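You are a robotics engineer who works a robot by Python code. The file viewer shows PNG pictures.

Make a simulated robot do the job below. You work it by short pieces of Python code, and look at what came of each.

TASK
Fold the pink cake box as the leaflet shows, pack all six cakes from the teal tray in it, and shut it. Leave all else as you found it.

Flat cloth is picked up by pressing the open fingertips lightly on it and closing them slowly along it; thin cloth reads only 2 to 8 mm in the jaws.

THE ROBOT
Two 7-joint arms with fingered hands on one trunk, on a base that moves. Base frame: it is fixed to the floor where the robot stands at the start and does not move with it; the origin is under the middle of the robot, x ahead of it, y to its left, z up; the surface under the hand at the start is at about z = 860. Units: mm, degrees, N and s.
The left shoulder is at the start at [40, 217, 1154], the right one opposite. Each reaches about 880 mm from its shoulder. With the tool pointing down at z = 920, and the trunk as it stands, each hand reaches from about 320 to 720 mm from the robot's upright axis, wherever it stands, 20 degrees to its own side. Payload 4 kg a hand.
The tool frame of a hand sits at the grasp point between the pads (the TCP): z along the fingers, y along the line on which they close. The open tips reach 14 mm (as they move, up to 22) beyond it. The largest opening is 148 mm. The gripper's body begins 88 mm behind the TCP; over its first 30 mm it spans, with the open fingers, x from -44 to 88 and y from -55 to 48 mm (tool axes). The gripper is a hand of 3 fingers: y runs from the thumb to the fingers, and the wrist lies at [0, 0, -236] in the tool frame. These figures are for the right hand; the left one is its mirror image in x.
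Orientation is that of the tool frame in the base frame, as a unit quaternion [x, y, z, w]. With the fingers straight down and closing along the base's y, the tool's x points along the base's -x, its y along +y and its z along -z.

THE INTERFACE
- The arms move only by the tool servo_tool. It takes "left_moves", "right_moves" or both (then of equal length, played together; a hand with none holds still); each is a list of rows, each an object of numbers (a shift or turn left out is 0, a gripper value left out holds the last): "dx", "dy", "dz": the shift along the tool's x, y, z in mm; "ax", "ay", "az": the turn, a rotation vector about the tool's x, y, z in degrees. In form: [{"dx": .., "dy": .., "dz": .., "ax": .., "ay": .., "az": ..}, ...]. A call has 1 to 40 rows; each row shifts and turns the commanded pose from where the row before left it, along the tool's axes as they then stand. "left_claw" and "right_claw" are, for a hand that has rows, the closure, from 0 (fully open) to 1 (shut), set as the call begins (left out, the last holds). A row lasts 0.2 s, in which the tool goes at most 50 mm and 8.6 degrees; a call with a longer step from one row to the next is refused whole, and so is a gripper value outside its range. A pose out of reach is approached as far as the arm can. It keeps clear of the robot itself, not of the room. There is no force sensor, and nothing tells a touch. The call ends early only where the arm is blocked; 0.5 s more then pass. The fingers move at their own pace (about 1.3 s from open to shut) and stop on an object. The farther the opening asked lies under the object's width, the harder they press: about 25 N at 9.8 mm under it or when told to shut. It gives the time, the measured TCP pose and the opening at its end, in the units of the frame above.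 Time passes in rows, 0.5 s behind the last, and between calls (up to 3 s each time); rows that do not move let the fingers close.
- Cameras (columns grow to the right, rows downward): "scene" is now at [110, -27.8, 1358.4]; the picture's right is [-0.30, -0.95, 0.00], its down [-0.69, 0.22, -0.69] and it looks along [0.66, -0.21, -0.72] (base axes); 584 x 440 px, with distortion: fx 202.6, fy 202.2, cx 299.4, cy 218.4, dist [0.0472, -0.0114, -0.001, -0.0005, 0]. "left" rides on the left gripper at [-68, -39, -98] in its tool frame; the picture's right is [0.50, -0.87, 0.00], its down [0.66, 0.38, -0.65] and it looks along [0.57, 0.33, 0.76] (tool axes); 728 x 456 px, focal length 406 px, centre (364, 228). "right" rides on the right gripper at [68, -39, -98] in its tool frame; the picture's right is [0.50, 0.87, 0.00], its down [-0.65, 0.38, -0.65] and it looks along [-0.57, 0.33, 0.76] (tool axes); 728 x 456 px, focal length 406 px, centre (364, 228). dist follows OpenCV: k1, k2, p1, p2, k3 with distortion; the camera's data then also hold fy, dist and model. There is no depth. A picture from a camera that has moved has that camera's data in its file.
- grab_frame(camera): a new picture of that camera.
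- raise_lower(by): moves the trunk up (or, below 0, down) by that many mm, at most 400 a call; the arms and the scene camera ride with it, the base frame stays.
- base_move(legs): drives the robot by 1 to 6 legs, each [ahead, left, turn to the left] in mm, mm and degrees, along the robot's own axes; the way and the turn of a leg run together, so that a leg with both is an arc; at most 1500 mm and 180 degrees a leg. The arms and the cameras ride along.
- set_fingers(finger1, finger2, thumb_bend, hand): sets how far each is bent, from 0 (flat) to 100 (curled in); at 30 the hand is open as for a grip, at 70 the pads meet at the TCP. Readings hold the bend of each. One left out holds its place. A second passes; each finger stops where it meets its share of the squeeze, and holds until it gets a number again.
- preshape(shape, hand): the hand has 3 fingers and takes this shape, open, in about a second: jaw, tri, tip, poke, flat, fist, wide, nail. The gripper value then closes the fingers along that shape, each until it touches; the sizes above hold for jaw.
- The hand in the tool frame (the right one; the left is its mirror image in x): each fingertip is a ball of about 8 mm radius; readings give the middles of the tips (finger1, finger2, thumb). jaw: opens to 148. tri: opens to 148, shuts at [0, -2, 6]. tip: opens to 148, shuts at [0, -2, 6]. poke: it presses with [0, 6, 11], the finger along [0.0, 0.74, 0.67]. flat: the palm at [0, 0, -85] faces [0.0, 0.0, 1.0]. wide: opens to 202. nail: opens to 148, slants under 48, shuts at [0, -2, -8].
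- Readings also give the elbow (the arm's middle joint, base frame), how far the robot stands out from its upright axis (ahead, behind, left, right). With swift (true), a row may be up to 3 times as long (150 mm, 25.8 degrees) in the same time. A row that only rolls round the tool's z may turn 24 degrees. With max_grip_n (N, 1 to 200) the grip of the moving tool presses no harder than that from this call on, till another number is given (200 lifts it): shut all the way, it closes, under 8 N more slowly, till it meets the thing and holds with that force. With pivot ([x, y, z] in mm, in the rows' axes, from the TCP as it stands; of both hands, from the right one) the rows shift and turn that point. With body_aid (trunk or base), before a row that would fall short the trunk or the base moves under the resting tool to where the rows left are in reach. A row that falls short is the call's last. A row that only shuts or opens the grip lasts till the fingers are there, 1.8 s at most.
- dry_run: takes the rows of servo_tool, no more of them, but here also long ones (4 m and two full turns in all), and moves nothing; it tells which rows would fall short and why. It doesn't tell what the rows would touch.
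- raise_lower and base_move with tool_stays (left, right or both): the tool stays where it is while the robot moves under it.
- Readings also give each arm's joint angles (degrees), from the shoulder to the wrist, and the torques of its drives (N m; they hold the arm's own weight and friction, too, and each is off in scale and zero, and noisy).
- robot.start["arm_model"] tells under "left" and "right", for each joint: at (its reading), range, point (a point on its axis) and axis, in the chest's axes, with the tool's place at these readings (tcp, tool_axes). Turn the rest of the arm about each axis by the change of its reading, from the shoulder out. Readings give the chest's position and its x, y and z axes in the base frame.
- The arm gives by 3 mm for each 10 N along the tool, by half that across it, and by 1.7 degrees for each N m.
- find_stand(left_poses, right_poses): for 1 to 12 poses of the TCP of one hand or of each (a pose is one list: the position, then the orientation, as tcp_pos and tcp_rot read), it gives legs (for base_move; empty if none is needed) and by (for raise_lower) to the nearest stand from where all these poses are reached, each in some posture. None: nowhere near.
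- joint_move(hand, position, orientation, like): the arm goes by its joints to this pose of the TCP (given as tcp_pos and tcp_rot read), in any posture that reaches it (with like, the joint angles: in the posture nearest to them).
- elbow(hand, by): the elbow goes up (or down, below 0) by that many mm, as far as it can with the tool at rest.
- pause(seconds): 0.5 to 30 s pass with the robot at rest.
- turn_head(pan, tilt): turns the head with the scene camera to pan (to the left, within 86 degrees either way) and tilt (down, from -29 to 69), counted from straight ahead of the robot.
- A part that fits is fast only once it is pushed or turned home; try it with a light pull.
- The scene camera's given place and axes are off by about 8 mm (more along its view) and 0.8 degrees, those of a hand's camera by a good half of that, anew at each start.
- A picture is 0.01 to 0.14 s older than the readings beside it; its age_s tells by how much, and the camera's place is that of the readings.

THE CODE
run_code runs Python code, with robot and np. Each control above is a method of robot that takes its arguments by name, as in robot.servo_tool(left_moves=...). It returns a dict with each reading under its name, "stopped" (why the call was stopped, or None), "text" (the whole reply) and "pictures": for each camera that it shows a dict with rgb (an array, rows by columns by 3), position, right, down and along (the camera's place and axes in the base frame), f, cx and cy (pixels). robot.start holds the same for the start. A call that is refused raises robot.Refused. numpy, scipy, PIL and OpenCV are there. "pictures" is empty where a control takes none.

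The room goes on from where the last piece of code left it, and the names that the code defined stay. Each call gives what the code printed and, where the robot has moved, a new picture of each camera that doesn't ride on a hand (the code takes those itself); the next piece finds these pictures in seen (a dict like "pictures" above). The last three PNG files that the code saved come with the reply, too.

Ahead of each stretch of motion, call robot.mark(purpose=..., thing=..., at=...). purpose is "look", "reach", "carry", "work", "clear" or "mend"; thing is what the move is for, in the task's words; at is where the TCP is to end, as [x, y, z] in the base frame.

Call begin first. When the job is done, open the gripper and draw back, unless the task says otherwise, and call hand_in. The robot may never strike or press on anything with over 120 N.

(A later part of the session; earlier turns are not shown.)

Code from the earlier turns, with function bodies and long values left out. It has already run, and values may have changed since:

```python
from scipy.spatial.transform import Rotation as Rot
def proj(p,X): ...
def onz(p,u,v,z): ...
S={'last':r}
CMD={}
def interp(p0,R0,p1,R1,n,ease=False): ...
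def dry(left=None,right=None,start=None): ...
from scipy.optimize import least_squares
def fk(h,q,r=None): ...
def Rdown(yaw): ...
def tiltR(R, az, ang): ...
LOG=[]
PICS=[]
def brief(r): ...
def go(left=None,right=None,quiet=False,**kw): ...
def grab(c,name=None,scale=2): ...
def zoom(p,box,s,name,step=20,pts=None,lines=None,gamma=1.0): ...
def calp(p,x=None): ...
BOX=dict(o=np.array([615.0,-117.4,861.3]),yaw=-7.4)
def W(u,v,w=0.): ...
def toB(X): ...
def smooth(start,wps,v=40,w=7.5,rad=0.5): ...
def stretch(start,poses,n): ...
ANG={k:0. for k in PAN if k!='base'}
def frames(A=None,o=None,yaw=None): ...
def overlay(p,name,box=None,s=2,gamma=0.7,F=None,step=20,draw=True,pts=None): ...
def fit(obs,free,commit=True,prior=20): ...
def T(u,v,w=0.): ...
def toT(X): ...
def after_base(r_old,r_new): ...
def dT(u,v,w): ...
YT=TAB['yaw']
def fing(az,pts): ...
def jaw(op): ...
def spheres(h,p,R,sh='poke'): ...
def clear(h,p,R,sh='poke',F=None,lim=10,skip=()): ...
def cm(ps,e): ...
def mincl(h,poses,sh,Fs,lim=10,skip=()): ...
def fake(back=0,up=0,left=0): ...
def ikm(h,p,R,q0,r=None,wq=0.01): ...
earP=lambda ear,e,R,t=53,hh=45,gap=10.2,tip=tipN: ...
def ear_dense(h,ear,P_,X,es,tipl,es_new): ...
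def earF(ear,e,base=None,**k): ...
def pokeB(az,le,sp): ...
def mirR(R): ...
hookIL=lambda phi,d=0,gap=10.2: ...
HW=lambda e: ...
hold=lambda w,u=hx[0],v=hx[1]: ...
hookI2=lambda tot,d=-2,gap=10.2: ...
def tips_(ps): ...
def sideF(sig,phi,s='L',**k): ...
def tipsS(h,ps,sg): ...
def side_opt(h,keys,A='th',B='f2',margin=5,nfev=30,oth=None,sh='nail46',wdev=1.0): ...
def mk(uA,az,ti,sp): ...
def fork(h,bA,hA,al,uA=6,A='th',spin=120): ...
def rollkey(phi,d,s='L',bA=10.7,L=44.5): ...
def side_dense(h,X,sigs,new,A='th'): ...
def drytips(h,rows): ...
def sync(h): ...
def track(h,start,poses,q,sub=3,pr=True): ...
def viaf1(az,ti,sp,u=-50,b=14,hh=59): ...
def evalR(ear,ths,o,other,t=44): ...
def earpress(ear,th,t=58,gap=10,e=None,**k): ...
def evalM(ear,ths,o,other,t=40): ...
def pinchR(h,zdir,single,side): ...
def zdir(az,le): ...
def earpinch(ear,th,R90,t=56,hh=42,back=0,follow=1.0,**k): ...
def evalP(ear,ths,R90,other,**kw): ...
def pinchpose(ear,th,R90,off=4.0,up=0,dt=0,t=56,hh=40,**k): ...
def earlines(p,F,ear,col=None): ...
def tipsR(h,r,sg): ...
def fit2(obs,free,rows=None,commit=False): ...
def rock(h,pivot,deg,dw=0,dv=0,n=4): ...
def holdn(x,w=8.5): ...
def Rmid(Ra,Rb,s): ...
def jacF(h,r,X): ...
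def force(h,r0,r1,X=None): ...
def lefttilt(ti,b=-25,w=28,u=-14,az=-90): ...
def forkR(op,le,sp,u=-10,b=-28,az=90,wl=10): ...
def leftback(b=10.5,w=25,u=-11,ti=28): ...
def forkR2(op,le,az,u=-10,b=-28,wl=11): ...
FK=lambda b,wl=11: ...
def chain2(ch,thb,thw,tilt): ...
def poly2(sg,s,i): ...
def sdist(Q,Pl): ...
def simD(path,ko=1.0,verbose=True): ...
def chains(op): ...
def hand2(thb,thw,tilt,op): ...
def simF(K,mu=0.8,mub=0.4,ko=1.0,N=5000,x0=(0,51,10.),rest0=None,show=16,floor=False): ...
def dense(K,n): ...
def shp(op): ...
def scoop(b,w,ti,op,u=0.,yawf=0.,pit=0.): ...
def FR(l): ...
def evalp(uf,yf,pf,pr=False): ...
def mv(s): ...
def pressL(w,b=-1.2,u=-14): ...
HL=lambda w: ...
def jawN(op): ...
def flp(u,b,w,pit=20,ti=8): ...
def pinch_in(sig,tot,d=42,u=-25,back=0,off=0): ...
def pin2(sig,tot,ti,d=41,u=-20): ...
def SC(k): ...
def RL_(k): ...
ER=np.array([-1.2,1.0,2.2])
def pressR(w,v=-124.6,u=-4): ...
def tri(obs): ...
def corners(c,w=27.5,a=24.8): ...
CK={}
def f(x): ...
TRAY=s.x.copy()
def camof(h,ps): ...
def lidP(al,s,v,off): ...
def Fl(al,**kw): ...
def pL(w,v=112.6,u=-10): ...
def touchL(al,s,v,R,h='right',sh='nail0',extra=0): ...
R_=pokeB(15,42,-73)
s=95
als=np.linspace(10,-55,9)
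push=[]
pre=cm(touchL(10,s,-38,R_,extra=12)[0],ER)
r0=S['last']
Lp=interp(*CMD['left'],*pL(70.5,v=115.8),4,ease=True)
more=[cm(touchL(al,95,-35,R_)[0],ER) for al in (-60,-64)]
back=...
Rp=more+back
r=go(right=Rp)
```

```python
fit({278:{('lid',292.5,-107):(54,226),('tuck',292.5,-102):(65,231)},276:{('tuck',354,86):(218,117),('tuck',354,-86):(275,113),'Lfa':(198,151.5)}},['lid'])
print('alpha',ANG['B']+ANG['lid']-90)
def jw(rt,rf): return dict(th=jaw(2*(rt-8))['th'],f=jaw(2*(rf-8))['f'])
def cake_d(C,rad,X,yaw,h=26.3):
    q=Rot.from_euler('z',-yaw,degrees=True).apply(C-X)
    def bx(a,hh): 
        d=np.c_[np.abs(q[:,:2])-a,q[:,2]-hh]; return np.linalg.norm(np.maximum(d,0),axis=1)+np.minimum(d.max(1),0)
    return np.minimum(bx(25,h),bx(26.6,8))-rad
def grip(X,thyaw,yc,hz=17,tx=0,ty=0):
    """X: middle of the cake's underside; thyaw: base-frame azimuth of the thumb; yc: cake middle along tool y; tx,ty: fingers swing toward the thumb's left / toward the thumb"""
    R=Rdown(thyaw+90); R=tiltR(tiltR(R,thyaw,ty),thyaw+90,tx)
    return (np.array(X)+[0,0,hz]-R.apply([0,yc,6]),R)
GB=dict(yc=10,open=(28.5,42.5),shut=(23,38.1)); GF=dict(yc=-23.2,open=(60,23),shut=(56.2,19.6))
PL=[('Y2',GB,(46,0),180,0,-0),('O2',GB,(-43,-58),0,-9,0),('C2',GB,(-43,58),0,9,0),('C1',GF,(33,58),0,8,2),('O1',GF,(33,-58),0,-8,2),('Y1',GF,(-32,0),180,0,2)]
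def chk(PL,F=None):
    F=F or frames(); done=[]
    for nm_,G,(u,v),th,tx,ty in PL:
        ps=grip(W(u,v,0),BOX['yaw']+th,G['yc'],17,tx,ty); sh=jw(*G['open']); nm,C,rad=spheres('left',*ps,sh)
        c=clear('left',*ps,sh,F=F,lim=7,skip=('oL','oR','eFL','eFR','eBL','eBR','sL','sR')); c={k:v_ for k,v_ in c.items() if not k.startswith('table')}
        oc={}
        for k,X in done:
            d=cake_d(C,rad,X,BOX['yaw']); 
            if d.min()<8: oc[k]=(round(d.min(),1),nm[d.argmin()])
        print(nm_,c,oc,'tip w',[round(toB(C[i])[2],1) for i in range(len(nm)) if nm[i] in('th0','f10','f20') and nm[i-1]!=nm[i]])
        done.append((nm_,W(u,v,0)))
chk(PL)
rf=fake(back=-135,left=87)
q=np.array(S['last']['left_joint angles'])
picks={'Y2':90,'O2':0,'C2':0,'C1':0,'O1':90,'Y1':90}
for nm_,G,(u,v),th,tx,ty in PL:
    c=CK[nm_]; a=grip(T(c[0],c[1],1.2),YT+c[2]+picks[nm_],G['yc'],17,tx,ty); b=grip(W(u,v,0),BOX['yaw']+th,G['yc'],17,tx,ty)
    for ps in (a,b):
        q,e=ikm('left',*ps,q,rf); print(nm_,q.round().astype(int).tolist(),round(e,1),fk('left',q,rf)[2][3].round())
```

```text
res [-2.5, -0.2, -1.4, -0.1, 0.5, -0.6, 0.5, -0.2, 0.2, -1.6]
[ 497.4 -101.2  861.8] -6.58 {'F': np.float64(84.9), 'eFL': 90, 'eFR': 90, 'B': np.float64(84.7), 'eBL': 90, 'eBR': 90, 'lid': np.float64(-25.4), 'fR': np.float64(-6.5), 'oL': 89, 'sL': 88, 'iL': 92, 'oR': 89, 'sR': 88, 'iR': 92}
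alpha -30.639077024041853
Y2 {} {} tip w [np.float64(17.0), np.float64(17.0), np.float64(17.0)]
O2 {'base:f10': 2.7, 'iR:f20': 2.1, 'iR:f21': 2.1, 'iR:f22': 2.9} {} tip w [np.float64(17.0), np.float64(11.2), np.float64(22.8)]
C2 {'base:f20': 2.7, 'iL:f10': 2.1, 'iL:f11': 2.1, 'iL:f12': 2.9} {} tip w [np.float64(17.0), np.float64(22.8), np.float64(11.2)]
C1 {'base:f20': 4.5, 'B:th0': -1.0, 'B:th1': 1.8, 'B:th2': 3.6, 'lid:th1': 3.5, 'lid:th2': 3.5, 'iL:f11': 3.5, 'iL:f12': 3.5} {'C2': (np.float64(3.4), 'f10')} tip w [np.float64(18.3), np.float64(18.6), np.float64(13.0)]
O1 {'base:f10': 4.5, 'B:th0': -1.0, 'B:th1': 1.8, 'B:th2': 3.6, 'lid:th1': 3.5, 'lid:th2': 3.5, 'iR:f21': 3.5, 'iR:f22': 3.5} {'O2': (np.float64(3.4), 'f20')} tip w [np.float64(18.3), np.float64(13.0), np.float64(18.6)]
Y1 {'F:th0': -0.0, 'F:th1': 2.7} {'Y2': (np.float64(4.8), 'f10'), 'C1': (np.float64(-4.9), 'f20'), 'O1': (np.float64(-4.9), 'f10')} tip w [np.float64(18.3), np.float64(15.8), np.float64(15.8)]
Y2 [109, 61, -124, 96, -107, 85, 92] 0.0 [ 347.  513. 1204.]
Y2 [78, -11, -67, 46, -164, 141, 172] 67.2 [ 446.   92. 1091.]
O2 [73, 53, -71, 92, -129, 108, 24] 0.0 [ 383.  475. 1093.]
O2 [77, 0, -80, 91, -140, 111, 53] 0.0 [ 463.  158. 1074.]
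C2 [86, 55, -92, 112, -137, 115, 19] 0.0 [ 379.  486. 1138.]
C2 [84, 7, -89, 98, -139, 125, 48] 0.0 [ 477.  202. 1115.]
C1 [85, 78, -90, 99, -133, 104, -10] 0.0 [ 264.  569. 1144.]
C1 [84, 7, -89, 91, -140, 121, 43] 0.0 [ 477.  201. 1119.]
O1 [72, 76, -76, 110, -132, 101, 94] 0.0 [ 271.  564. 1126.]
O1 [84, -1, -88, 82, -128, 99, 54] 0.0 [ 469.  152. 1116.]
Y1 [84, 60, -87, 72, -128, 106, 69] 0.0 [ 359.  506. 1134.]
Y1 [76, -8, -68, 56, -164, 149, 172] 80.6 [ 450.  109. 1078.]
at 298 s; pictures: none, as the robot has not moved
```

```python
from scipy.optimize import minimize
def hand_pts(G,op):
    rt,rf_=G
    sh=jw(rt+op[0],rf_+op[1]); P=[];Rr=[];N=[]
    for az,k,nm in [(-90,'th','th'),(30,'f','f2'),(150,'f','f1')]:
        P_=fing(az,sh[k])
        for j,(a,b,ra,rb) in enumerate(zip(P_[:-1],P_[1:],(8.3,8.5,9.5),(8.5,9.5,11))):
            for s in np.linspace(0,1,6): P.append(a+(b-a)*s); Rr.append(ra+(rb-ra)*s); N.append(nm+str(j))
    return np.array(P),np.array(Rr),N
def wall_d(C,rad):
    w=C[:,2]; up=np.maximum(w-69,0); wc=np.minimum(w,69)
    du=76+wc*np.tan(np.radians(4.5))-np.abs(C[:,0]); dv=109.5-np.abs(C[:,1])
    return np.hypot(np.maximum(du,0),up)+np.minimum(du,0)*(up==0)-rad, np.hypot(np.maximum(dv,0),up)+np.minimum(dv,0)*(up==0)-rad
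def mk(kind,par):
    if kind=='B': return par,(33-par,38.1),(2.5,2.5)
    yc=par*0.5-33; return yc,(33-yc,par),(2.,2.5)
def evalL(items,pr=False):
    done=[]; out=[]
    for kind,par,u,v,th,hz,tx,ty in items:
        yc,G,op=mk(kind,par); ps=grip(np.array([u,v,0.]),th,yc,hz,tx,ty); P,rad,N=hand_pts(G,op); C=ps[0]+ps[1].apply(P)
        a,b=wall_d(C,rad); cl={'uw':a.min(),'vw':b.min(),'floor':(C[:,2]-rad).min()+1}
        tips=C[[0,18,36],2]; cl['top']=25.5-tips.max()
        for k,X in enumerate(done): 
            cl['c%d'%k]=cake_d(C,rad,X,0).min(); cl['g%d'%k]=max(abs(X[0]-u),abs(X[1]-v))-53.2
        cl['cw']=76-26.6-abs(u)-(2 if u<0 else -1)
        done.append(np.array([u,v,0.])); out+=list(cl.values())
        if pr: print(kind,np.round([par,u,v,th,hz,tx,ty],1).tolist(),{k:round(float(x),1) for k,x in cl.items() if x<7})
    return np.array(out)
def layA(x): return [('B',x[0],x[1],0,180,17,0,x[2]),('B',x[3],x[4],-x[5],0,x[6],-x[7],x[8]),('B',x[3],x[4],x[5],0,x[6],x[7],x[8]),
                     ('F',x[9],x[10],x[11],0,x[12],x[13],x[14]),('F',x[9],x[10],-x[11],0,x[12],-x[13],x[14]),('F',x[15],x[16],0,LAST,x[17],0,x[18])]
for LAST,u6 in ((180,-32),(0,-24)):
    x0=np.array([10,46,0, 10,-43,58,17,9,0, 16,32,60,18,8,0, 14,u6,19,0.])
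    bd=[(0,13),(30,48),(-10,10),(0,13),(-48,-30),(50,70),(14,20),(0,14),(-10,10),(12,24),(25,40),(50,70),(14,21),(0,18),(-12,12),(12,24),(-40,-15),(14,21.5),(-14,14)]
    s=minimize(lambda x:np.log(np.exp(-evalL(layA(x))/0.6).sum())+2e-4*np.sum((x-x0)**2),x0,bounds=bd,method='L-BFGS-B',options=dict(maxiter=80))
    print(LAST,evalL(layA(s.x),True).min())
```

```text
B [10.1, 46.1, 0.0, 180.0, 17.0, 0.0, -0.1] {'cw': 4.3}
B [9.1, -43.8, -56.8, 0.0, 15.0, -9.3, -7.0] {'vw': 3.3, 'floor': 3.4, 'top': 3.5, 'cw': 3.6}
B [9.1, -43.8, 56.8, 0.0, 15.0, 9.3, -7.0] {'vw': 3.3, 'floor': 3.4, 'top': 3.5, 'cw': 3.6}
F [24.0, 30.7, 58.2, 0.0, 17.6, 10.9, 1.9] {'uw': 3.5, 'vw': 5.5, 'floor': 4.9, 'top': 4.6, 'g0': 5.0, 'c2': 3.5}
F [24.0, 30.7, -58.2, 0.0, 17.6, -10.9, 1.9] {'uw': 3.5, 'vw': 5.5, 'floor': 4.9, 'top': 4.6, 'g0': 5.0, 'c1': 3.5}
F [12.0, -28.8, 0.0, 180.0, 19.0, 0.0, -5.0] {'uw': 4.3, 'top': 3.6, 'c0': 4.4, 'g1': 3.6, 'g2': 3.6, 'c3': 3.8, 'g3': 6.3, 'c4': 3.8, 'g4': 6.3}
180 3.2923891638256855
B [10.2, 47.5, 0.0, 180.0, 17.0, 0.0, -0.2] {'uw': 6.2, 'cw': 2.9}
B [9.9, -43.7, -56.9, 0.0, 16.0, -9.5, -2.3] {'vw': 3.1, 'floor': 3.3, 'top': 3.3, 'cw': 3.7}
B [9.9, -43.7, 56.9, 0.0, 16.0, 9.5, -2.3] {'vw': 3.1, 'floor': 3.3, 'top': 3.3, 'cw': 3.7}
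F [24.0, 30.5, 57.5, 0.0, 17.9, 9.9, 1.9] {'uw': 3.7, 'vw': 5.2, 'floor': 5.5, 'top': 4.7, 'g0': 4.3, 'c2': 3.6}
F [24.0, 30.5, -57.5, 0.0, 17.9, -9.9, 1.9] {'uw': 3.7, 'vw': 5.2, 'floor': 5.5, 'top': 4.7, 'g0': 4.3, 'c1': 3.6}
F [12.0, -25.8, 0.0, 0.0, 16.8, 0.0, -9.8] {'uw': 2.9, 'floor': 3.5, 'top': 2.8, 'c0': 2.9, 'c1': 3.6, 'g1': 3.7, 'c2': 3.6, 'g2': 3.7, 'g3': 4.3, 'g4': 4.3}
0 2.8264608776187465
at 298 s; pictures: none, as the robot has not moved
```

```python
DU,DV=135,87
c=CK['O2']; gO2=grip(T(c[0],c[1],1.2),YT+c[2],9.5,15.5,-9.3,-4)
preL=(gO2[0]+[0,0,100]-dT(DU,DV,0),gO2[1])
p0,R0=CMD['left']
Lp=smooth(CMD['left'],[(p0+[0,0,24],R0,14),preL],v=30,w=6)
RFL=pokeB(90,50,-140)
preR=(W(115,-250,190)-dT(DU,DV,0),RFL)
Rp=smooth(CMD['right'],[preR],v=32,w=7)
n=max(len(Lp),len(Rp)); Lp=stretch(CMD['left'],Lp,n); Rp=stretch(CMD['right'],Rp,n); print(n)
F=frames()
print(mincl('left',Lp[2:],'nail0',F,lim=12)); print(mincl('right',Rp,'nail0',F,lim=20))
for k in np.linspace(0,1,5): print(clear('left',preL[0]+dT(DU*k,DV*k,0),preL[1],'nail0',lim=30),clear('right',preR[0]+dT(DU*k,DV*k,0),preR[1],'nail0',lim=50))
dry(Lp,Rp)
print(track('right',CMD['right'],Rp,S['last']['right_joint angles'],pr=False)[-1][0].round(),track('left',CMD['left'],Lp,S['last']['left_joint angles'],pr=False)[-1][0].round())
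```

```text
10
{}
{}
{} {}
{} {}
{} {}
{} {}
{} {}
every row is in reach
left fingertips at the last pose, as now bent (base frame): [[459.0, 199.0, 992.0], [464.0, 190.0, 994.0], [470.0, 198.0, 992.0]]
right fingertips at the last pose, as now bent (base frame): [[428.0, -439.0, 1059.0], [437.0, -435.0, 1063.0], [439.0, -442.0, 1055.0]]
[ 89.  47. -74.  48. -92. 121.  16.] [ 120.   47. -129.   87.  -83.   85.   24.]
at 298 s; pictures: scene
```

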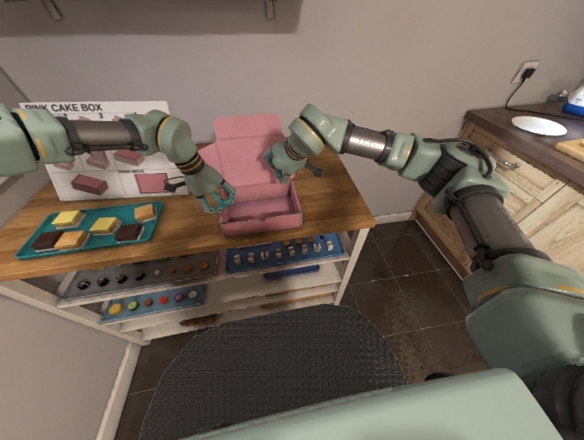

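```python
robot.mark(purpose='clear',thing='pink cake box: hands leave it, left hand toward the cakes',at=[float(x) for x in Lp[-1][0]])
r=go(Lp,Rp,max_grip_n=4)
print(r['stands out'],r['left_elbow'],r['right_elbow'])
bx=np.array(r['robot x, y, heading'][:2])
for z in (150,250,350):
    print(z,[ (toT(onz(calp(PICS[272]),*px,z))[:2]-toT(np.r_[bx,0])[:2]).round().tolist() for px in [(140,15),(130,55),(110,72),(90,80)]])
overlay(grab('left'),'b.png',None,2,step=50,pts=np.vstack([corners(c) for c in CK.values()]))
```

```text
left [462.2 196.1 984.2] err [-1.4  0.3  0.4] [-0.  -0.3  0.1] w 0.1 bend [75.0, 74.0, 63.0] q [120, 48, -127, 90, -86, 86, 25]
right [ 435.5 -431.7 1054.7] err [-2.6  0.2  2.9] [-0.1 -0.  -0.2] w 0.0 bend [75.0, 75.0, 64.0] q [89, 50, -73, 52, -91, 119, 20]
[636.0, 276.0, 553.0, 559.0] [235.5, 389.5, 1266.7] [138.7, -554.2, 1156.7]
150 [[157.0, -188.0], [99.0, -275.0], [35.0, -317.0], [-20.0, -338.0]]
250 [[206.0, -139.0], [154.0, -217.0], [98.0, -254.0], [49.0, -272.0]]
350 [[255.0, -91.0], [210.0, -159.0], [161.0, -191.0], [118.0, -207.0]]
pic left 279
at 301 s; pictures: scene, b.png
```

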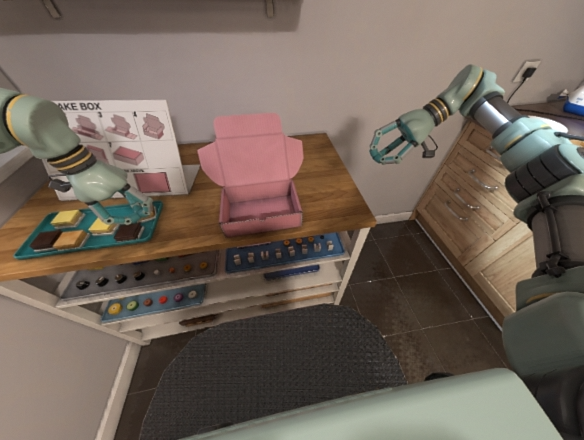

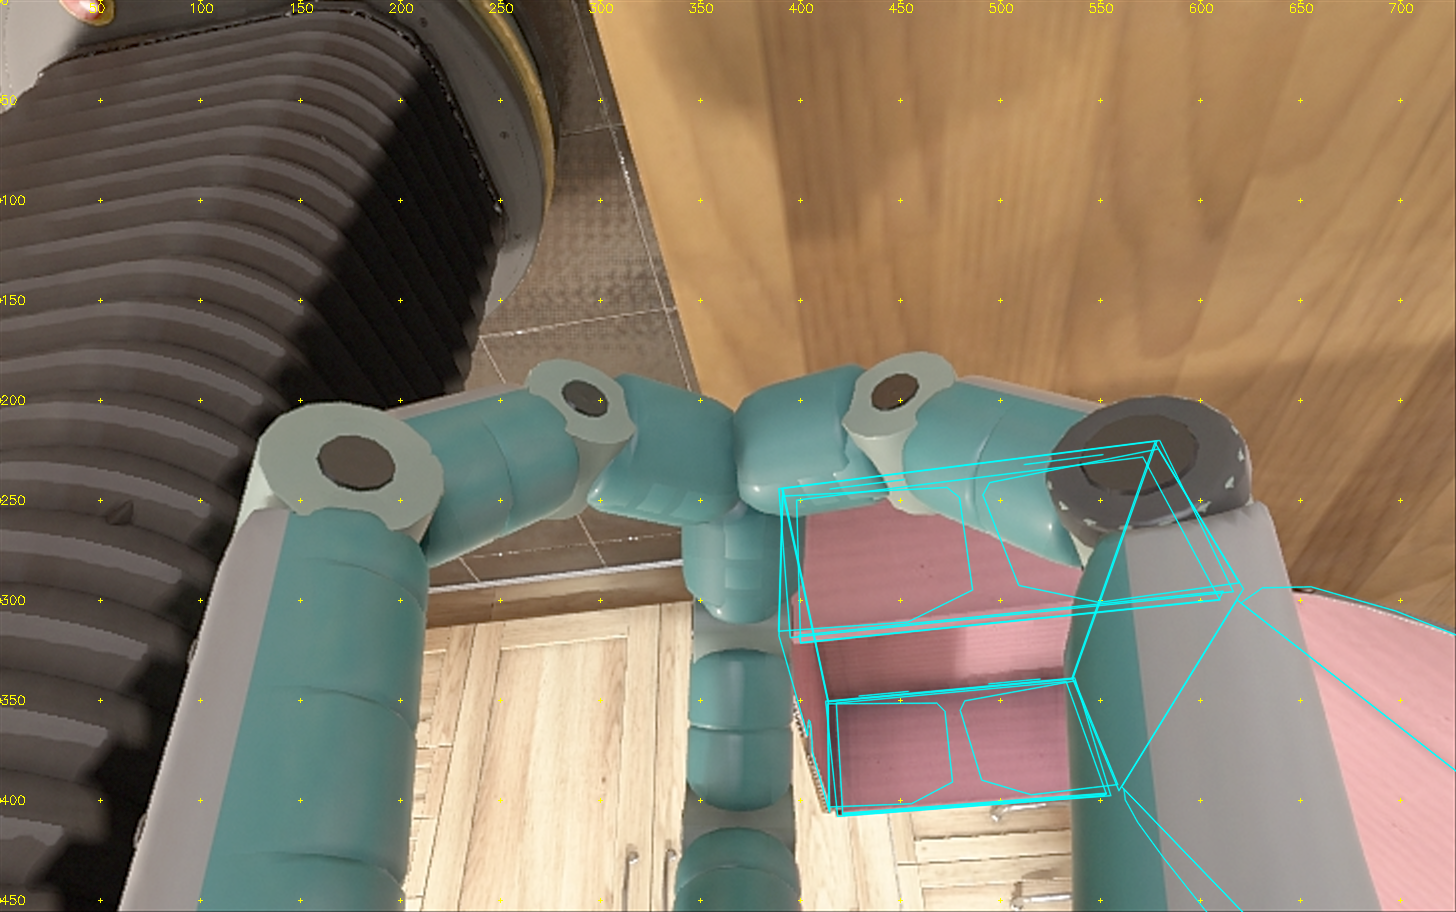

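```python
r0=S['last']
robot.mark(purpose='reach',thing='first cake on the teal tray',at=[float(x) for x in gO2[0]+[0,0,100]])
r=robot.base_move(legs=[[DU,DV,0]]); print(r['stopped'],r['robot x, y, heading']); after_base(r0,r); S['last']=r; LOG.append(r); brief(r)
def bend(r_): return 30+(82-r_)/1.85
def fingers(h,rt,rf_):
    r=robot.set_fingers(finger1=float(bend(rf_)),finger2=float(bend(rf_)),thumb_bend=float(bend(rt)),hand=h); S['last']=r; LOG.append(r)
    ft=np.array(r[h+'_fingertips']); print('bend',r[h+'_bend'],'r',np.hypot(ft[:,0],ft[:,1]).round(1),'z',ft[:,2],r['stopped']); return r
r=fingers('left',30,44)
overlay(grab('left'),'b.png',None,2,step=50,pts=np.vstack([corners(c) for c in CK.values()]))
overlay(grab('scene'),'a.png',(0,90,420,330),4,pts=np.vstack([corners(c) for c in CK.values()]))
overlay(grab('right'),'c.png',None,2,step=50)
```

```text
None [47.0, 31.5, -7.2]
left [605.2 266.1 985.1] err [-4.7 -4.7  1.3] [-0.  -0.1  0.1] w 0.1 bend [75.0, 74.0, 63.0] q [120, 48, -127, 90, -86, 86, 25]
right [ 579.7 -361.1 1055.5] err [-4.7 -4.2  3.7] [-0.1 -0.  -0.2] w 0.0 bend [75.0, 75.0, 64.0] q [89, 50, -73, 53, -91, 119, 20]
bend [68.0, 66.0, 59.0] r [17.7 19.4 18.4] z [ 0.   1.1 -4.5] None
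pic left 280
pic scene 281
pic right 282
at 305 s; pictures: scene, b.png, a.png, c.png
```

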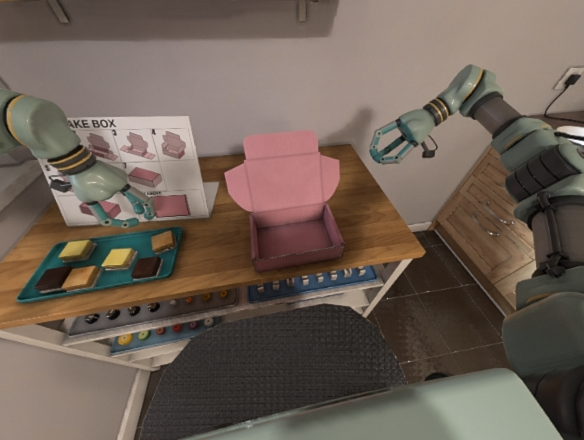

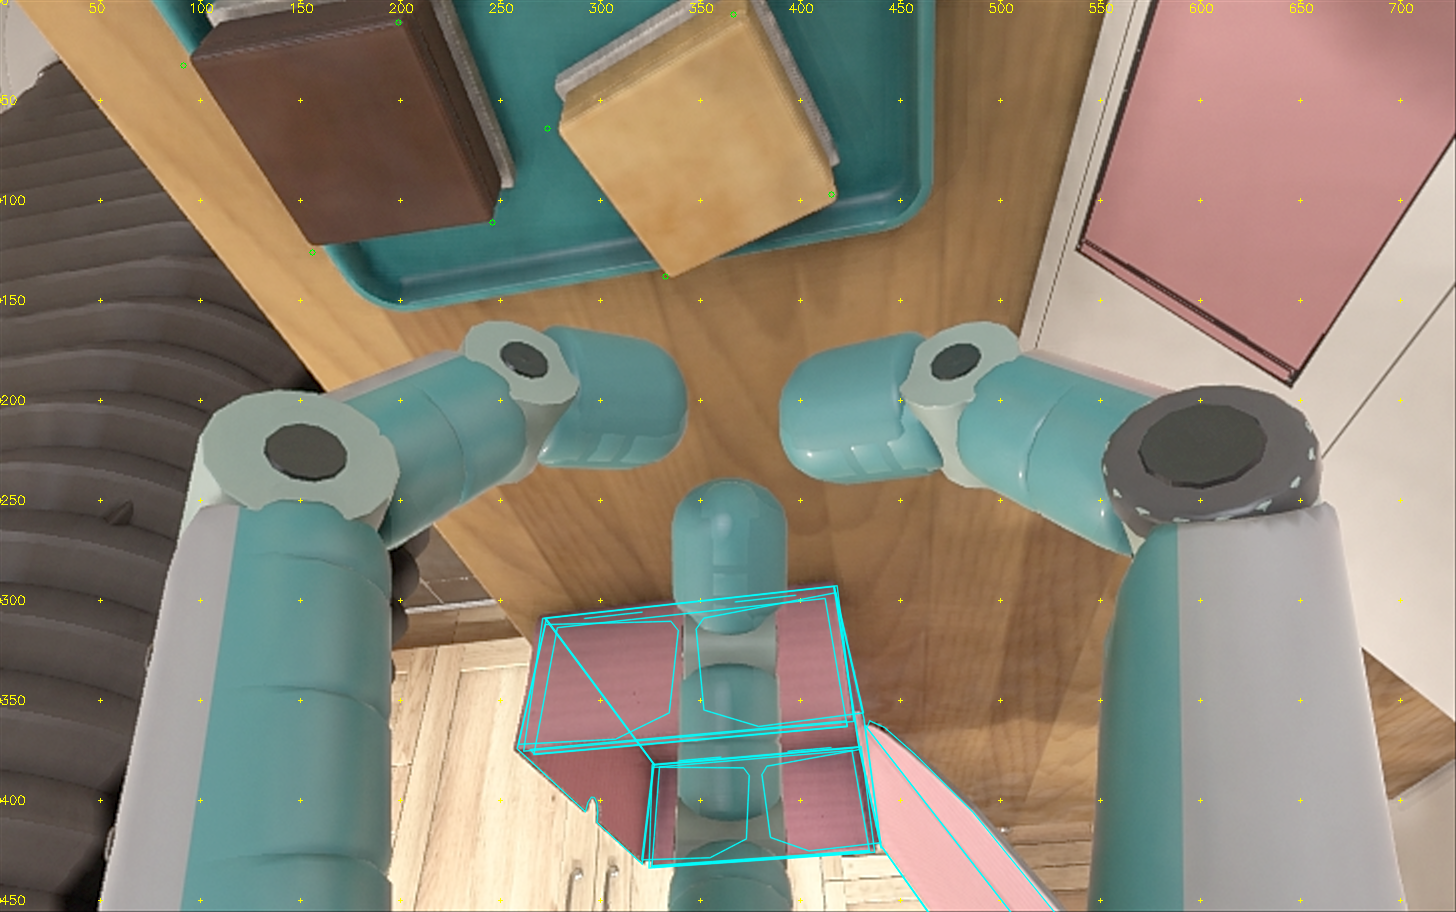

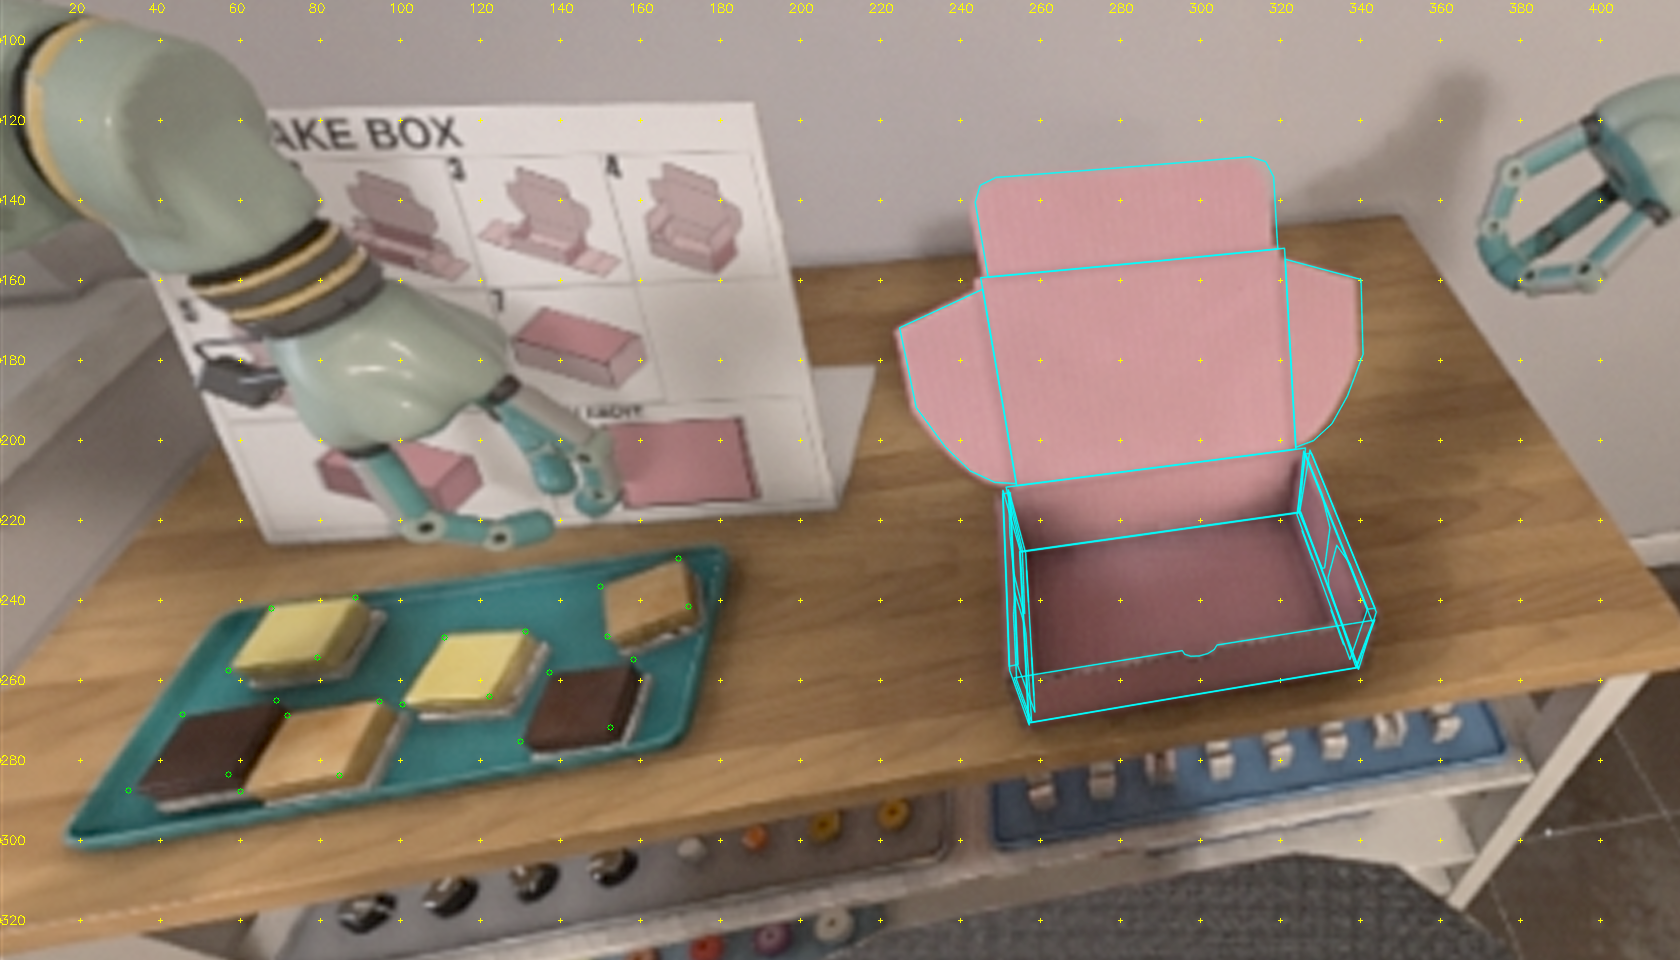

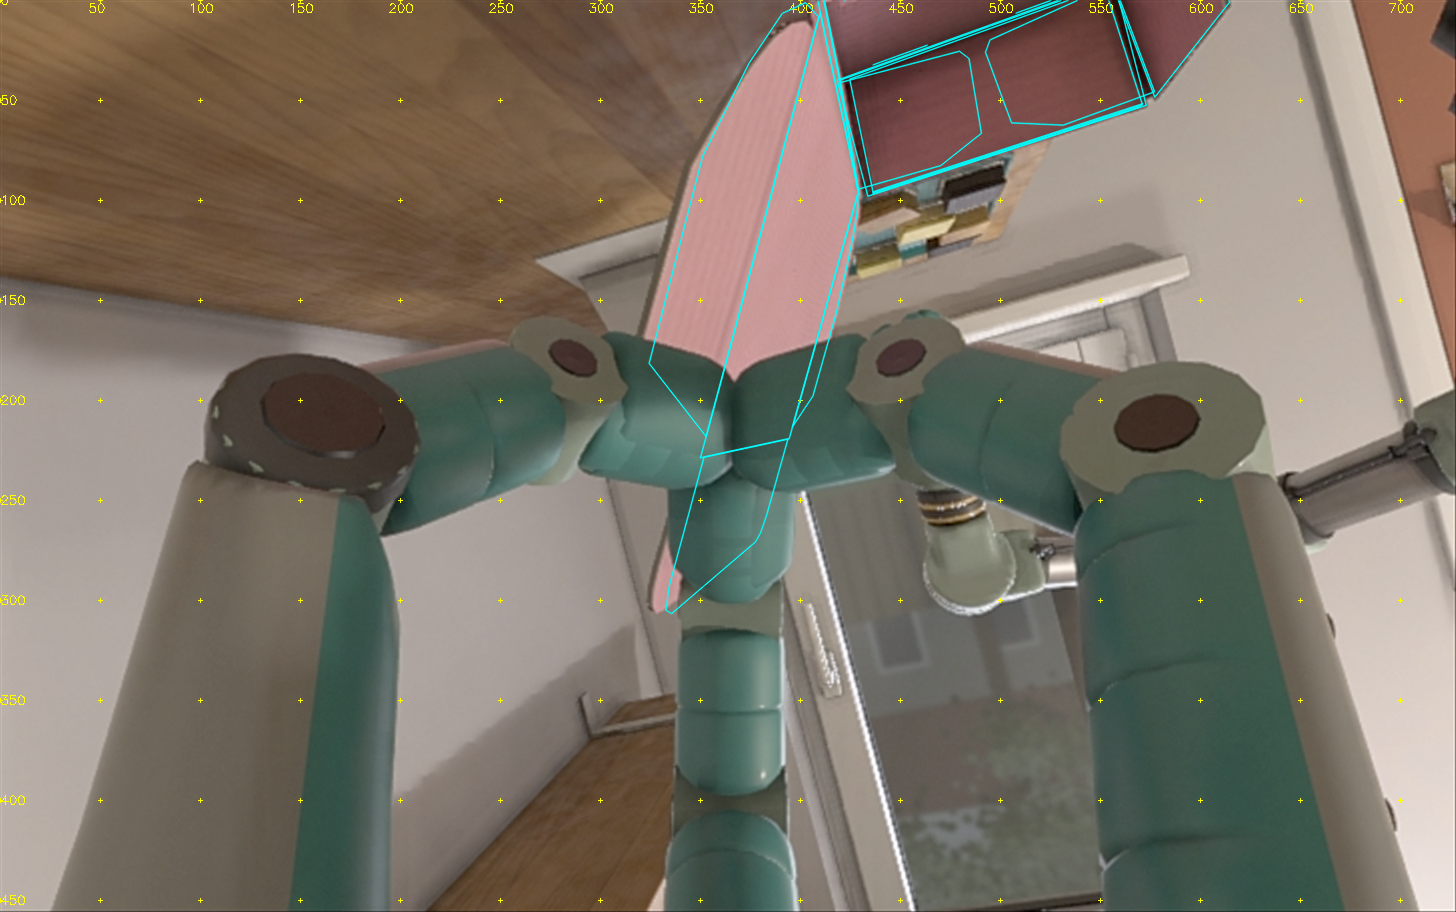

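```python
rr=robot.grab_frame(camera='left'); print([k for k in rr.keys()]); print(rr['text'][:900])
p=grab('left'); zoom(p,(0,0,728,456),2,'b.png',step=50,gamma=0.8)
```

```text
['stopped', 'text', 'taken', 'pictures']
taken
pic left 283
at 305 s; pictures: b.png
```

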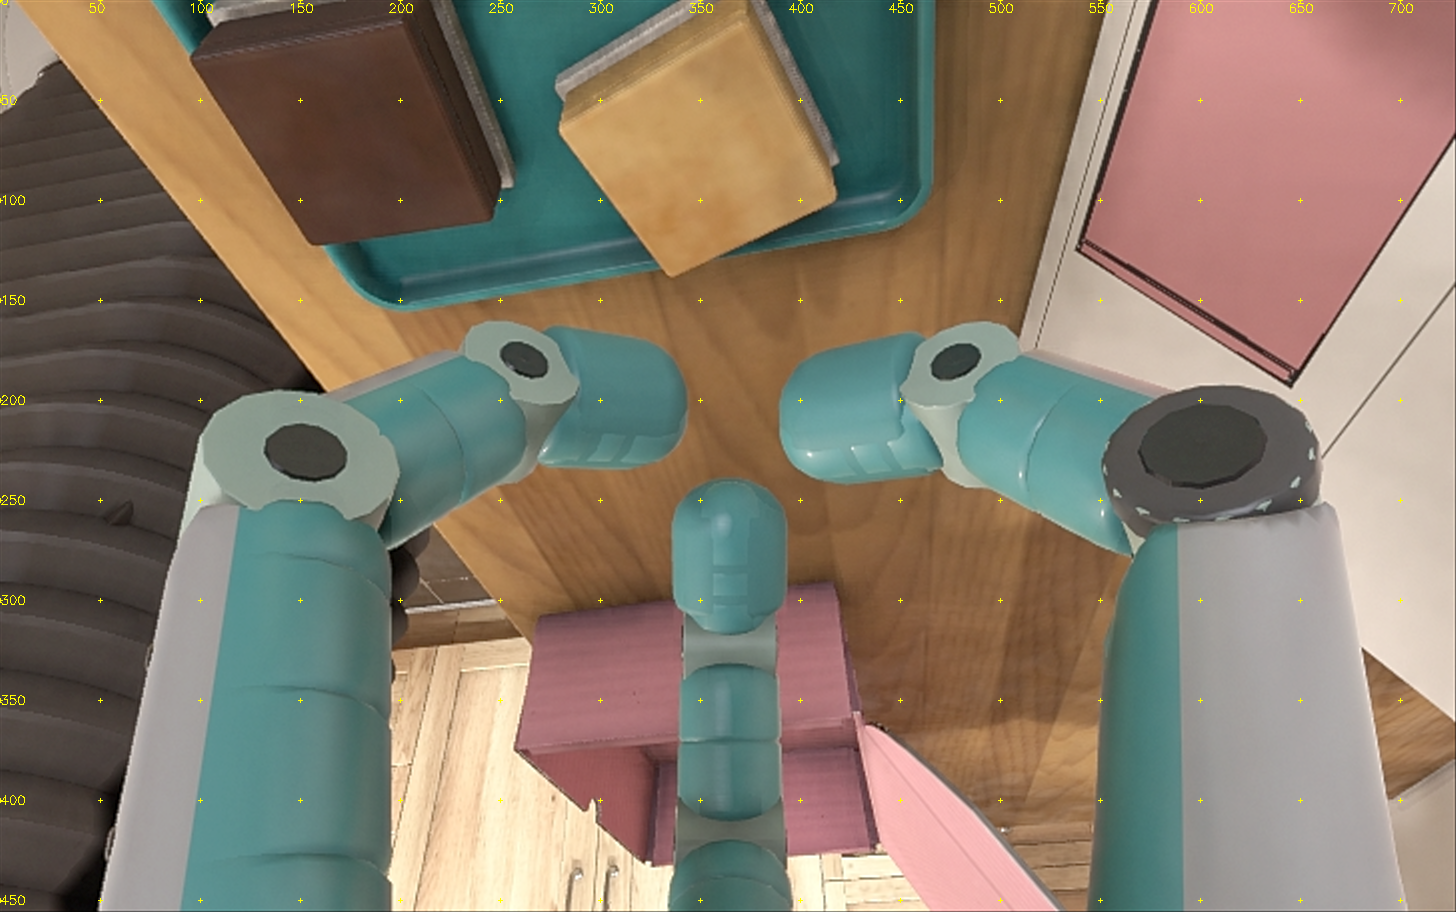

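```python
r=fingers('left',30,44); print(r['text'][:420])
sync('left'); sync('right'); brief(r)
```

```text
bend [57.0, 55.0, 58.0] r [32.7 35.7 25.8] z [5.4 6.2 2.9] None
t: 306.7
left_tcp_pos: [606.9, 266.5, 982.8]
left_tcp_rot: [0.779, -0.621, 0.042, 0.077]
left_width: 35.0
left_shape: fingers
left_bend: [57.0, 55.0, 58.0]
left_fingertips: [[-28.4, 16.2, 5.4], [30.9, 17.8, 6.2], [0.2, -25.8, 2.9]]
left_joint angles: [120.3, 48.4, -127.1, 89.6, -85.8, 85.9, 25.3]
left_joint torques: [11.89, -4.3, 6.36, -0.81, -0.01, 0.09, -0.02]
left_elbow: [378.1, 460.8, 1268.3]
right_tcp_pos: [580.
sync left rms 0.78 moved [-4.5 -4.4  0.1] [-0.  -0.2  0.1]
sync right rms 0.72 moved [-4.4 -3.8  2.1] [-0.2 -0.1 -0.3]
left [606.9 266.5 982.8] err [ 1.5  0.1 -1. ] [0.1 0.2 0. ] w 35.0 bend [57.0, 55.0, 58.0] q [120, 48, -127, 90, -86, 86, 25]
right [ 580.2 -360.  1054.6] err [0.2 0.7 0.7] [-0.1  0.1  0. ] w 0.0 bend [75.0, 75.0, 64.0] q [89, 49, -73, 52, -91, 119, 20]
at 307 s; pictures: scene
```

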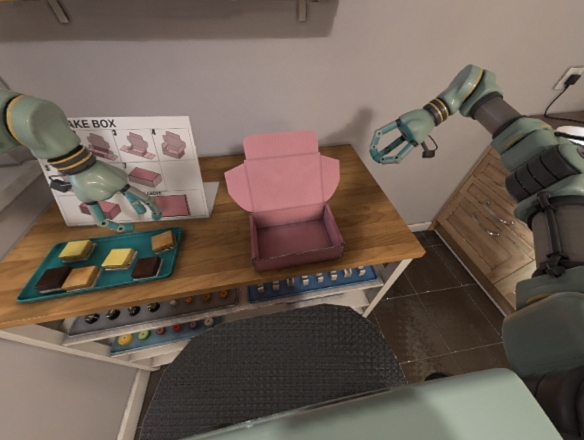

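```python
def cake_lines(X,yaw,h=26.3):
    R=Rot.from_euler('z',yaw,degrees=True); sq=np.array([(-1,1),(1,1),(1,-1),(-1,-1),(-1,1)],float)
    return [X+R.apply(np.c_[sq*25,np.full(5,h)]),X+R.apply(np.c_[sq*26.6,np.full(5,8.)])]
def cakeov(p,name,items,box=None,s=2,step=50,boxlines=False):
    pc=calp(p); Ls=[]
    for X,yaw in items:
        for L_ in cake_lines(X,yaw):
            uv,z=proj(pc,L_)
            if (z>20).all(): Ls.append(uv)
    if boxlines:
        F=frames()
        for L_ in ([W(u,v,0) for u,v in ((-76,109.5),(76,109.5),(76,-109.5),(-76,-109.5),(-76,109.5))],[W(u,v,68.5) for u,v in ((-82,109.5),(82,109.5),(82,-109.5),(-82,-109.5),(-82,109.5))]):
            L_=np.array(L_)
            for a,b in zip(L_[:-1],L_[1:]):
                uv,z=proj(pc,a+np.linspace(0,1,12)[:,None]*(b-a)); ok=(z>20)&(np.abs(uv).max(1)<1500)
                if ok.sum()>1: Ls.append(uv[ok])
    h_,w_=p['rgb'].shape[:2]; return zoom(p,box or (0,0,w_,h_),s,name,step=step,lines=Ls,gamma=0.75)
def tray_items(keys=None): return [(T(c[0],c[1],1.2),YT+c[2]) for k,c in CK.items() if keys is None or k in keys]
def fitcake(k,obs):
    """obs: {pic:[FL,BL,BR,FR pixels or None]}"""
    def f(c): return np.concatenate([np.concatenate([proj(calp(PICS[i]),corners(c,a=24.7))[0][j]-px for j,px in enumerate(pp) if px]) for i,pp in obs.items()])
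    s=least_squares(f,CK[k],loss='soft_l1'); print(k,s.x.round(1),'was',CK[k].round(1),s.fun.round(1)); CK[k]=s.x
fitcake('O2',{280:[(279.5,64),(371,9.5),(418.5,99.5),(336,138.5)]})
fitcake('C2',{280:[(95,29),(201,11),(247,109),(156.5,123)]})
cakeov(PICS[280],'a.png',tray_items(),(80,0,480,170),4,20)
print((np.array(PICS[280]['r']['left_tcp_pos'])-CMD['left'][0]).round(1))
```

```text
O2 [-63.1 373.5  19.7] was [-64.8 374.5  20.4] [-0.8  0.8  1.2 -0.1  0.2 -0.6 -0.4  0.2]
C2 [-142.8  393.    -0.5] was [-144.1  392.     0.4] [-1.4  0.3  1.3 -1.7 -0.   0.7  0.1  0.7]
[ 1.5  0.1 -1. ]
at 307 s; pictures: a.png
```

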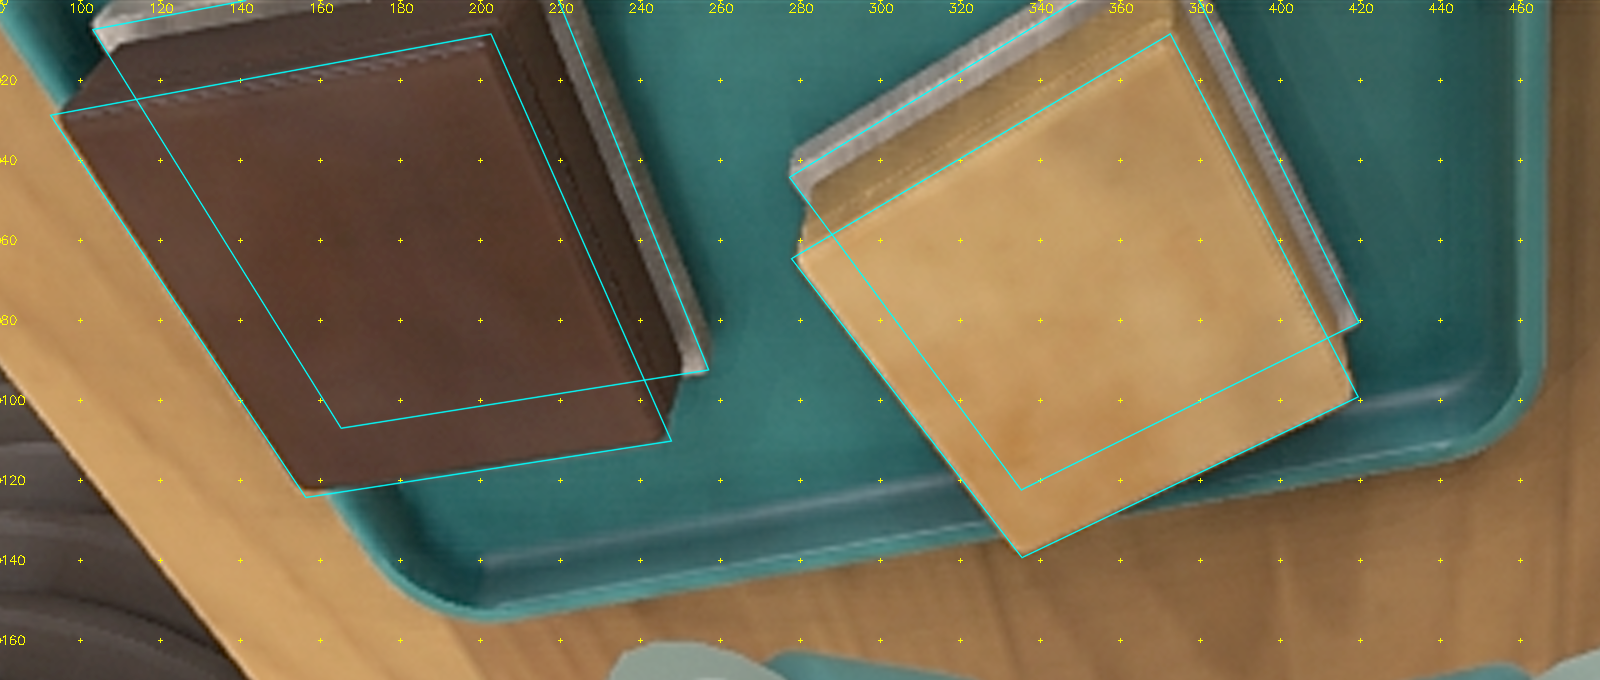

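```python
EL=np.array([0.,0.,0.])
def pickpose(k,th,yc,hz,tx,ty):
    c=CK[k]; return grip(T(c[0],c[1],1.2),YT+c[2]+th,yc,hz,tx,ty)
def trayclear(ps,G,skip=None,pr=True):
    P,rad,N=hand_pts(G,(0,0)); C=ps[0]+ps[1].apply(P); out={}
    for k,c in CK.items():
        d=cake_d(C,rad,T(c[0],c[1],1.2),YT+c[2]); 
        if d.min()<10: out[k]=(round(float(d.min()),1),N[d.argmin()])
    q=toT(C); qq=Rot.from_euler('z',-TRAY[2],degrees=True).apply(q-[TRAY[0],TRAY[1],0]); e=np.minimum(TRAY[3]-2-np.abs(qq[:,0]),TRAY[4]-2-np.abs(qq[:,1]))
    out['rim']=round(float((np.hypot(e,np.maximum(q[:,2]-7.5,0))-rad-2).min()),1); out['floor']=round(float((q[:,2]-1.2-rad).min()),1)
    return out
GP=dict(k='O2',yc=9.5,hz=16.3,tx=-9,ty=-4)
g=pickpose('O2',0,9.5,16.3,-9,-4); print(trayclear(g,(30,44)))
Lp=smooth(CMD['left'],[(g[0]+[0,0,30],g[1],22),(g[0],g[1],10)]); print(len(Lp))
robot.mark(purpose='reach',thing='orange cake on the teal tray',at=[float(x) for x in g[0]])
r=go(Lp); print(r['left_fingertips'])
cakeov(grab('left'),'a.png',tray_items())
```

```text
{'O2': (3.3, 'f10'), 'rim': 6.6, 'floor': 2.9}
8
left [609.5 265.  884.8] err [-0.7  1.4  0.2] [-0.1  0.1 -0.3] w 49.9 bend [50.0, 50.0, 58.0] q [108, 48, -126, 89, -88, 75, 29]
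right [ 580.2 -360.  1054.6] err [0.2 0.7 0.7] [-0.1  0.1  0. ] w 0.0 bend [75.0, 75.0, 64.0] q [89, 50, -73, 53, -91, 119, 20]
[[-39.0, 22.7, 5.8], [38.1, 21.4, 6.4], [0.3, -30.1, 5.3]]
pic left 284
at 309 s; pictures: scene, a.png
```

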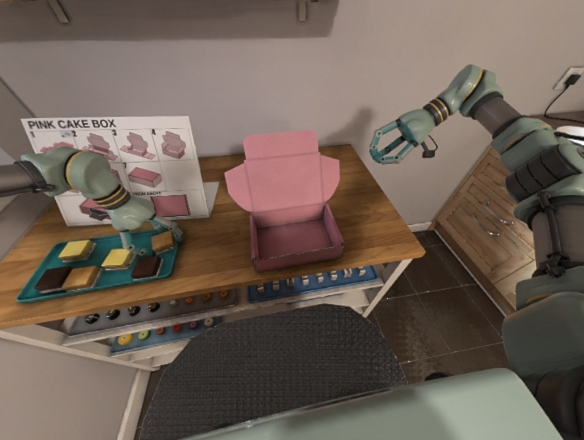

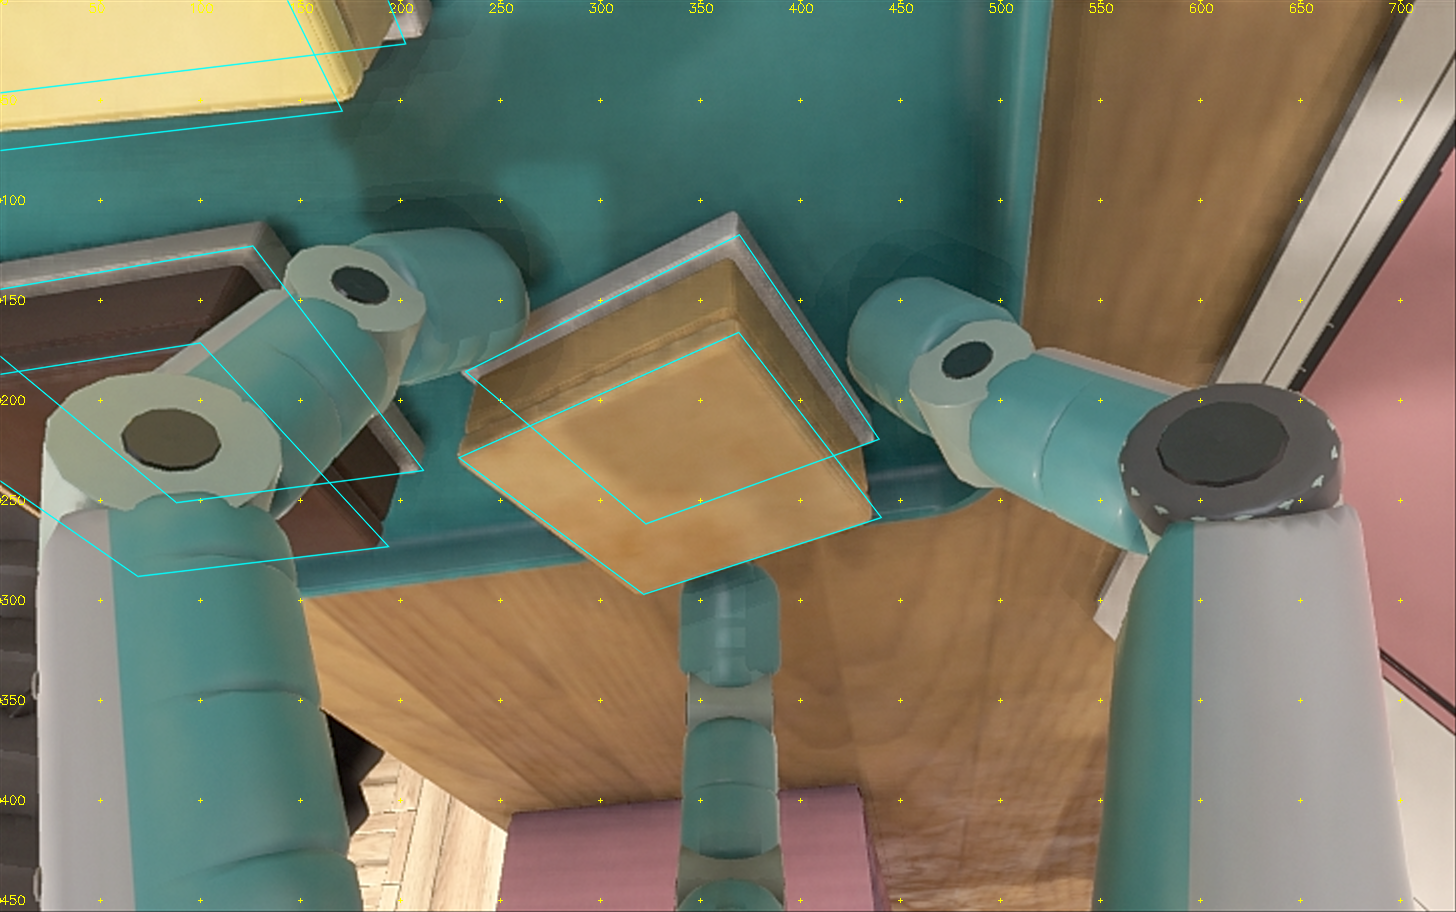

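```python
robot.mark(purpose='reach',thing='orange cake: close the fingers on it',at=[float(x) for x in g[0]])
r=fingers('left',20,34); print(r['left_fingertips'],r['left_width'])
cakeov(grab('left'),'a.png',tray_items())
```

```text
bend [54.0, 54.0, 63.0] r [38.1 37.4 21. ] z [6.3 6.1 5.7] None
[[-32.5, 19.8, 6.3], [32.1, 19.1, 6.1], [0.2, -21.0, 5.7]] 37.3
pic left 285
at 310 s; pictures: scene, a.png
```

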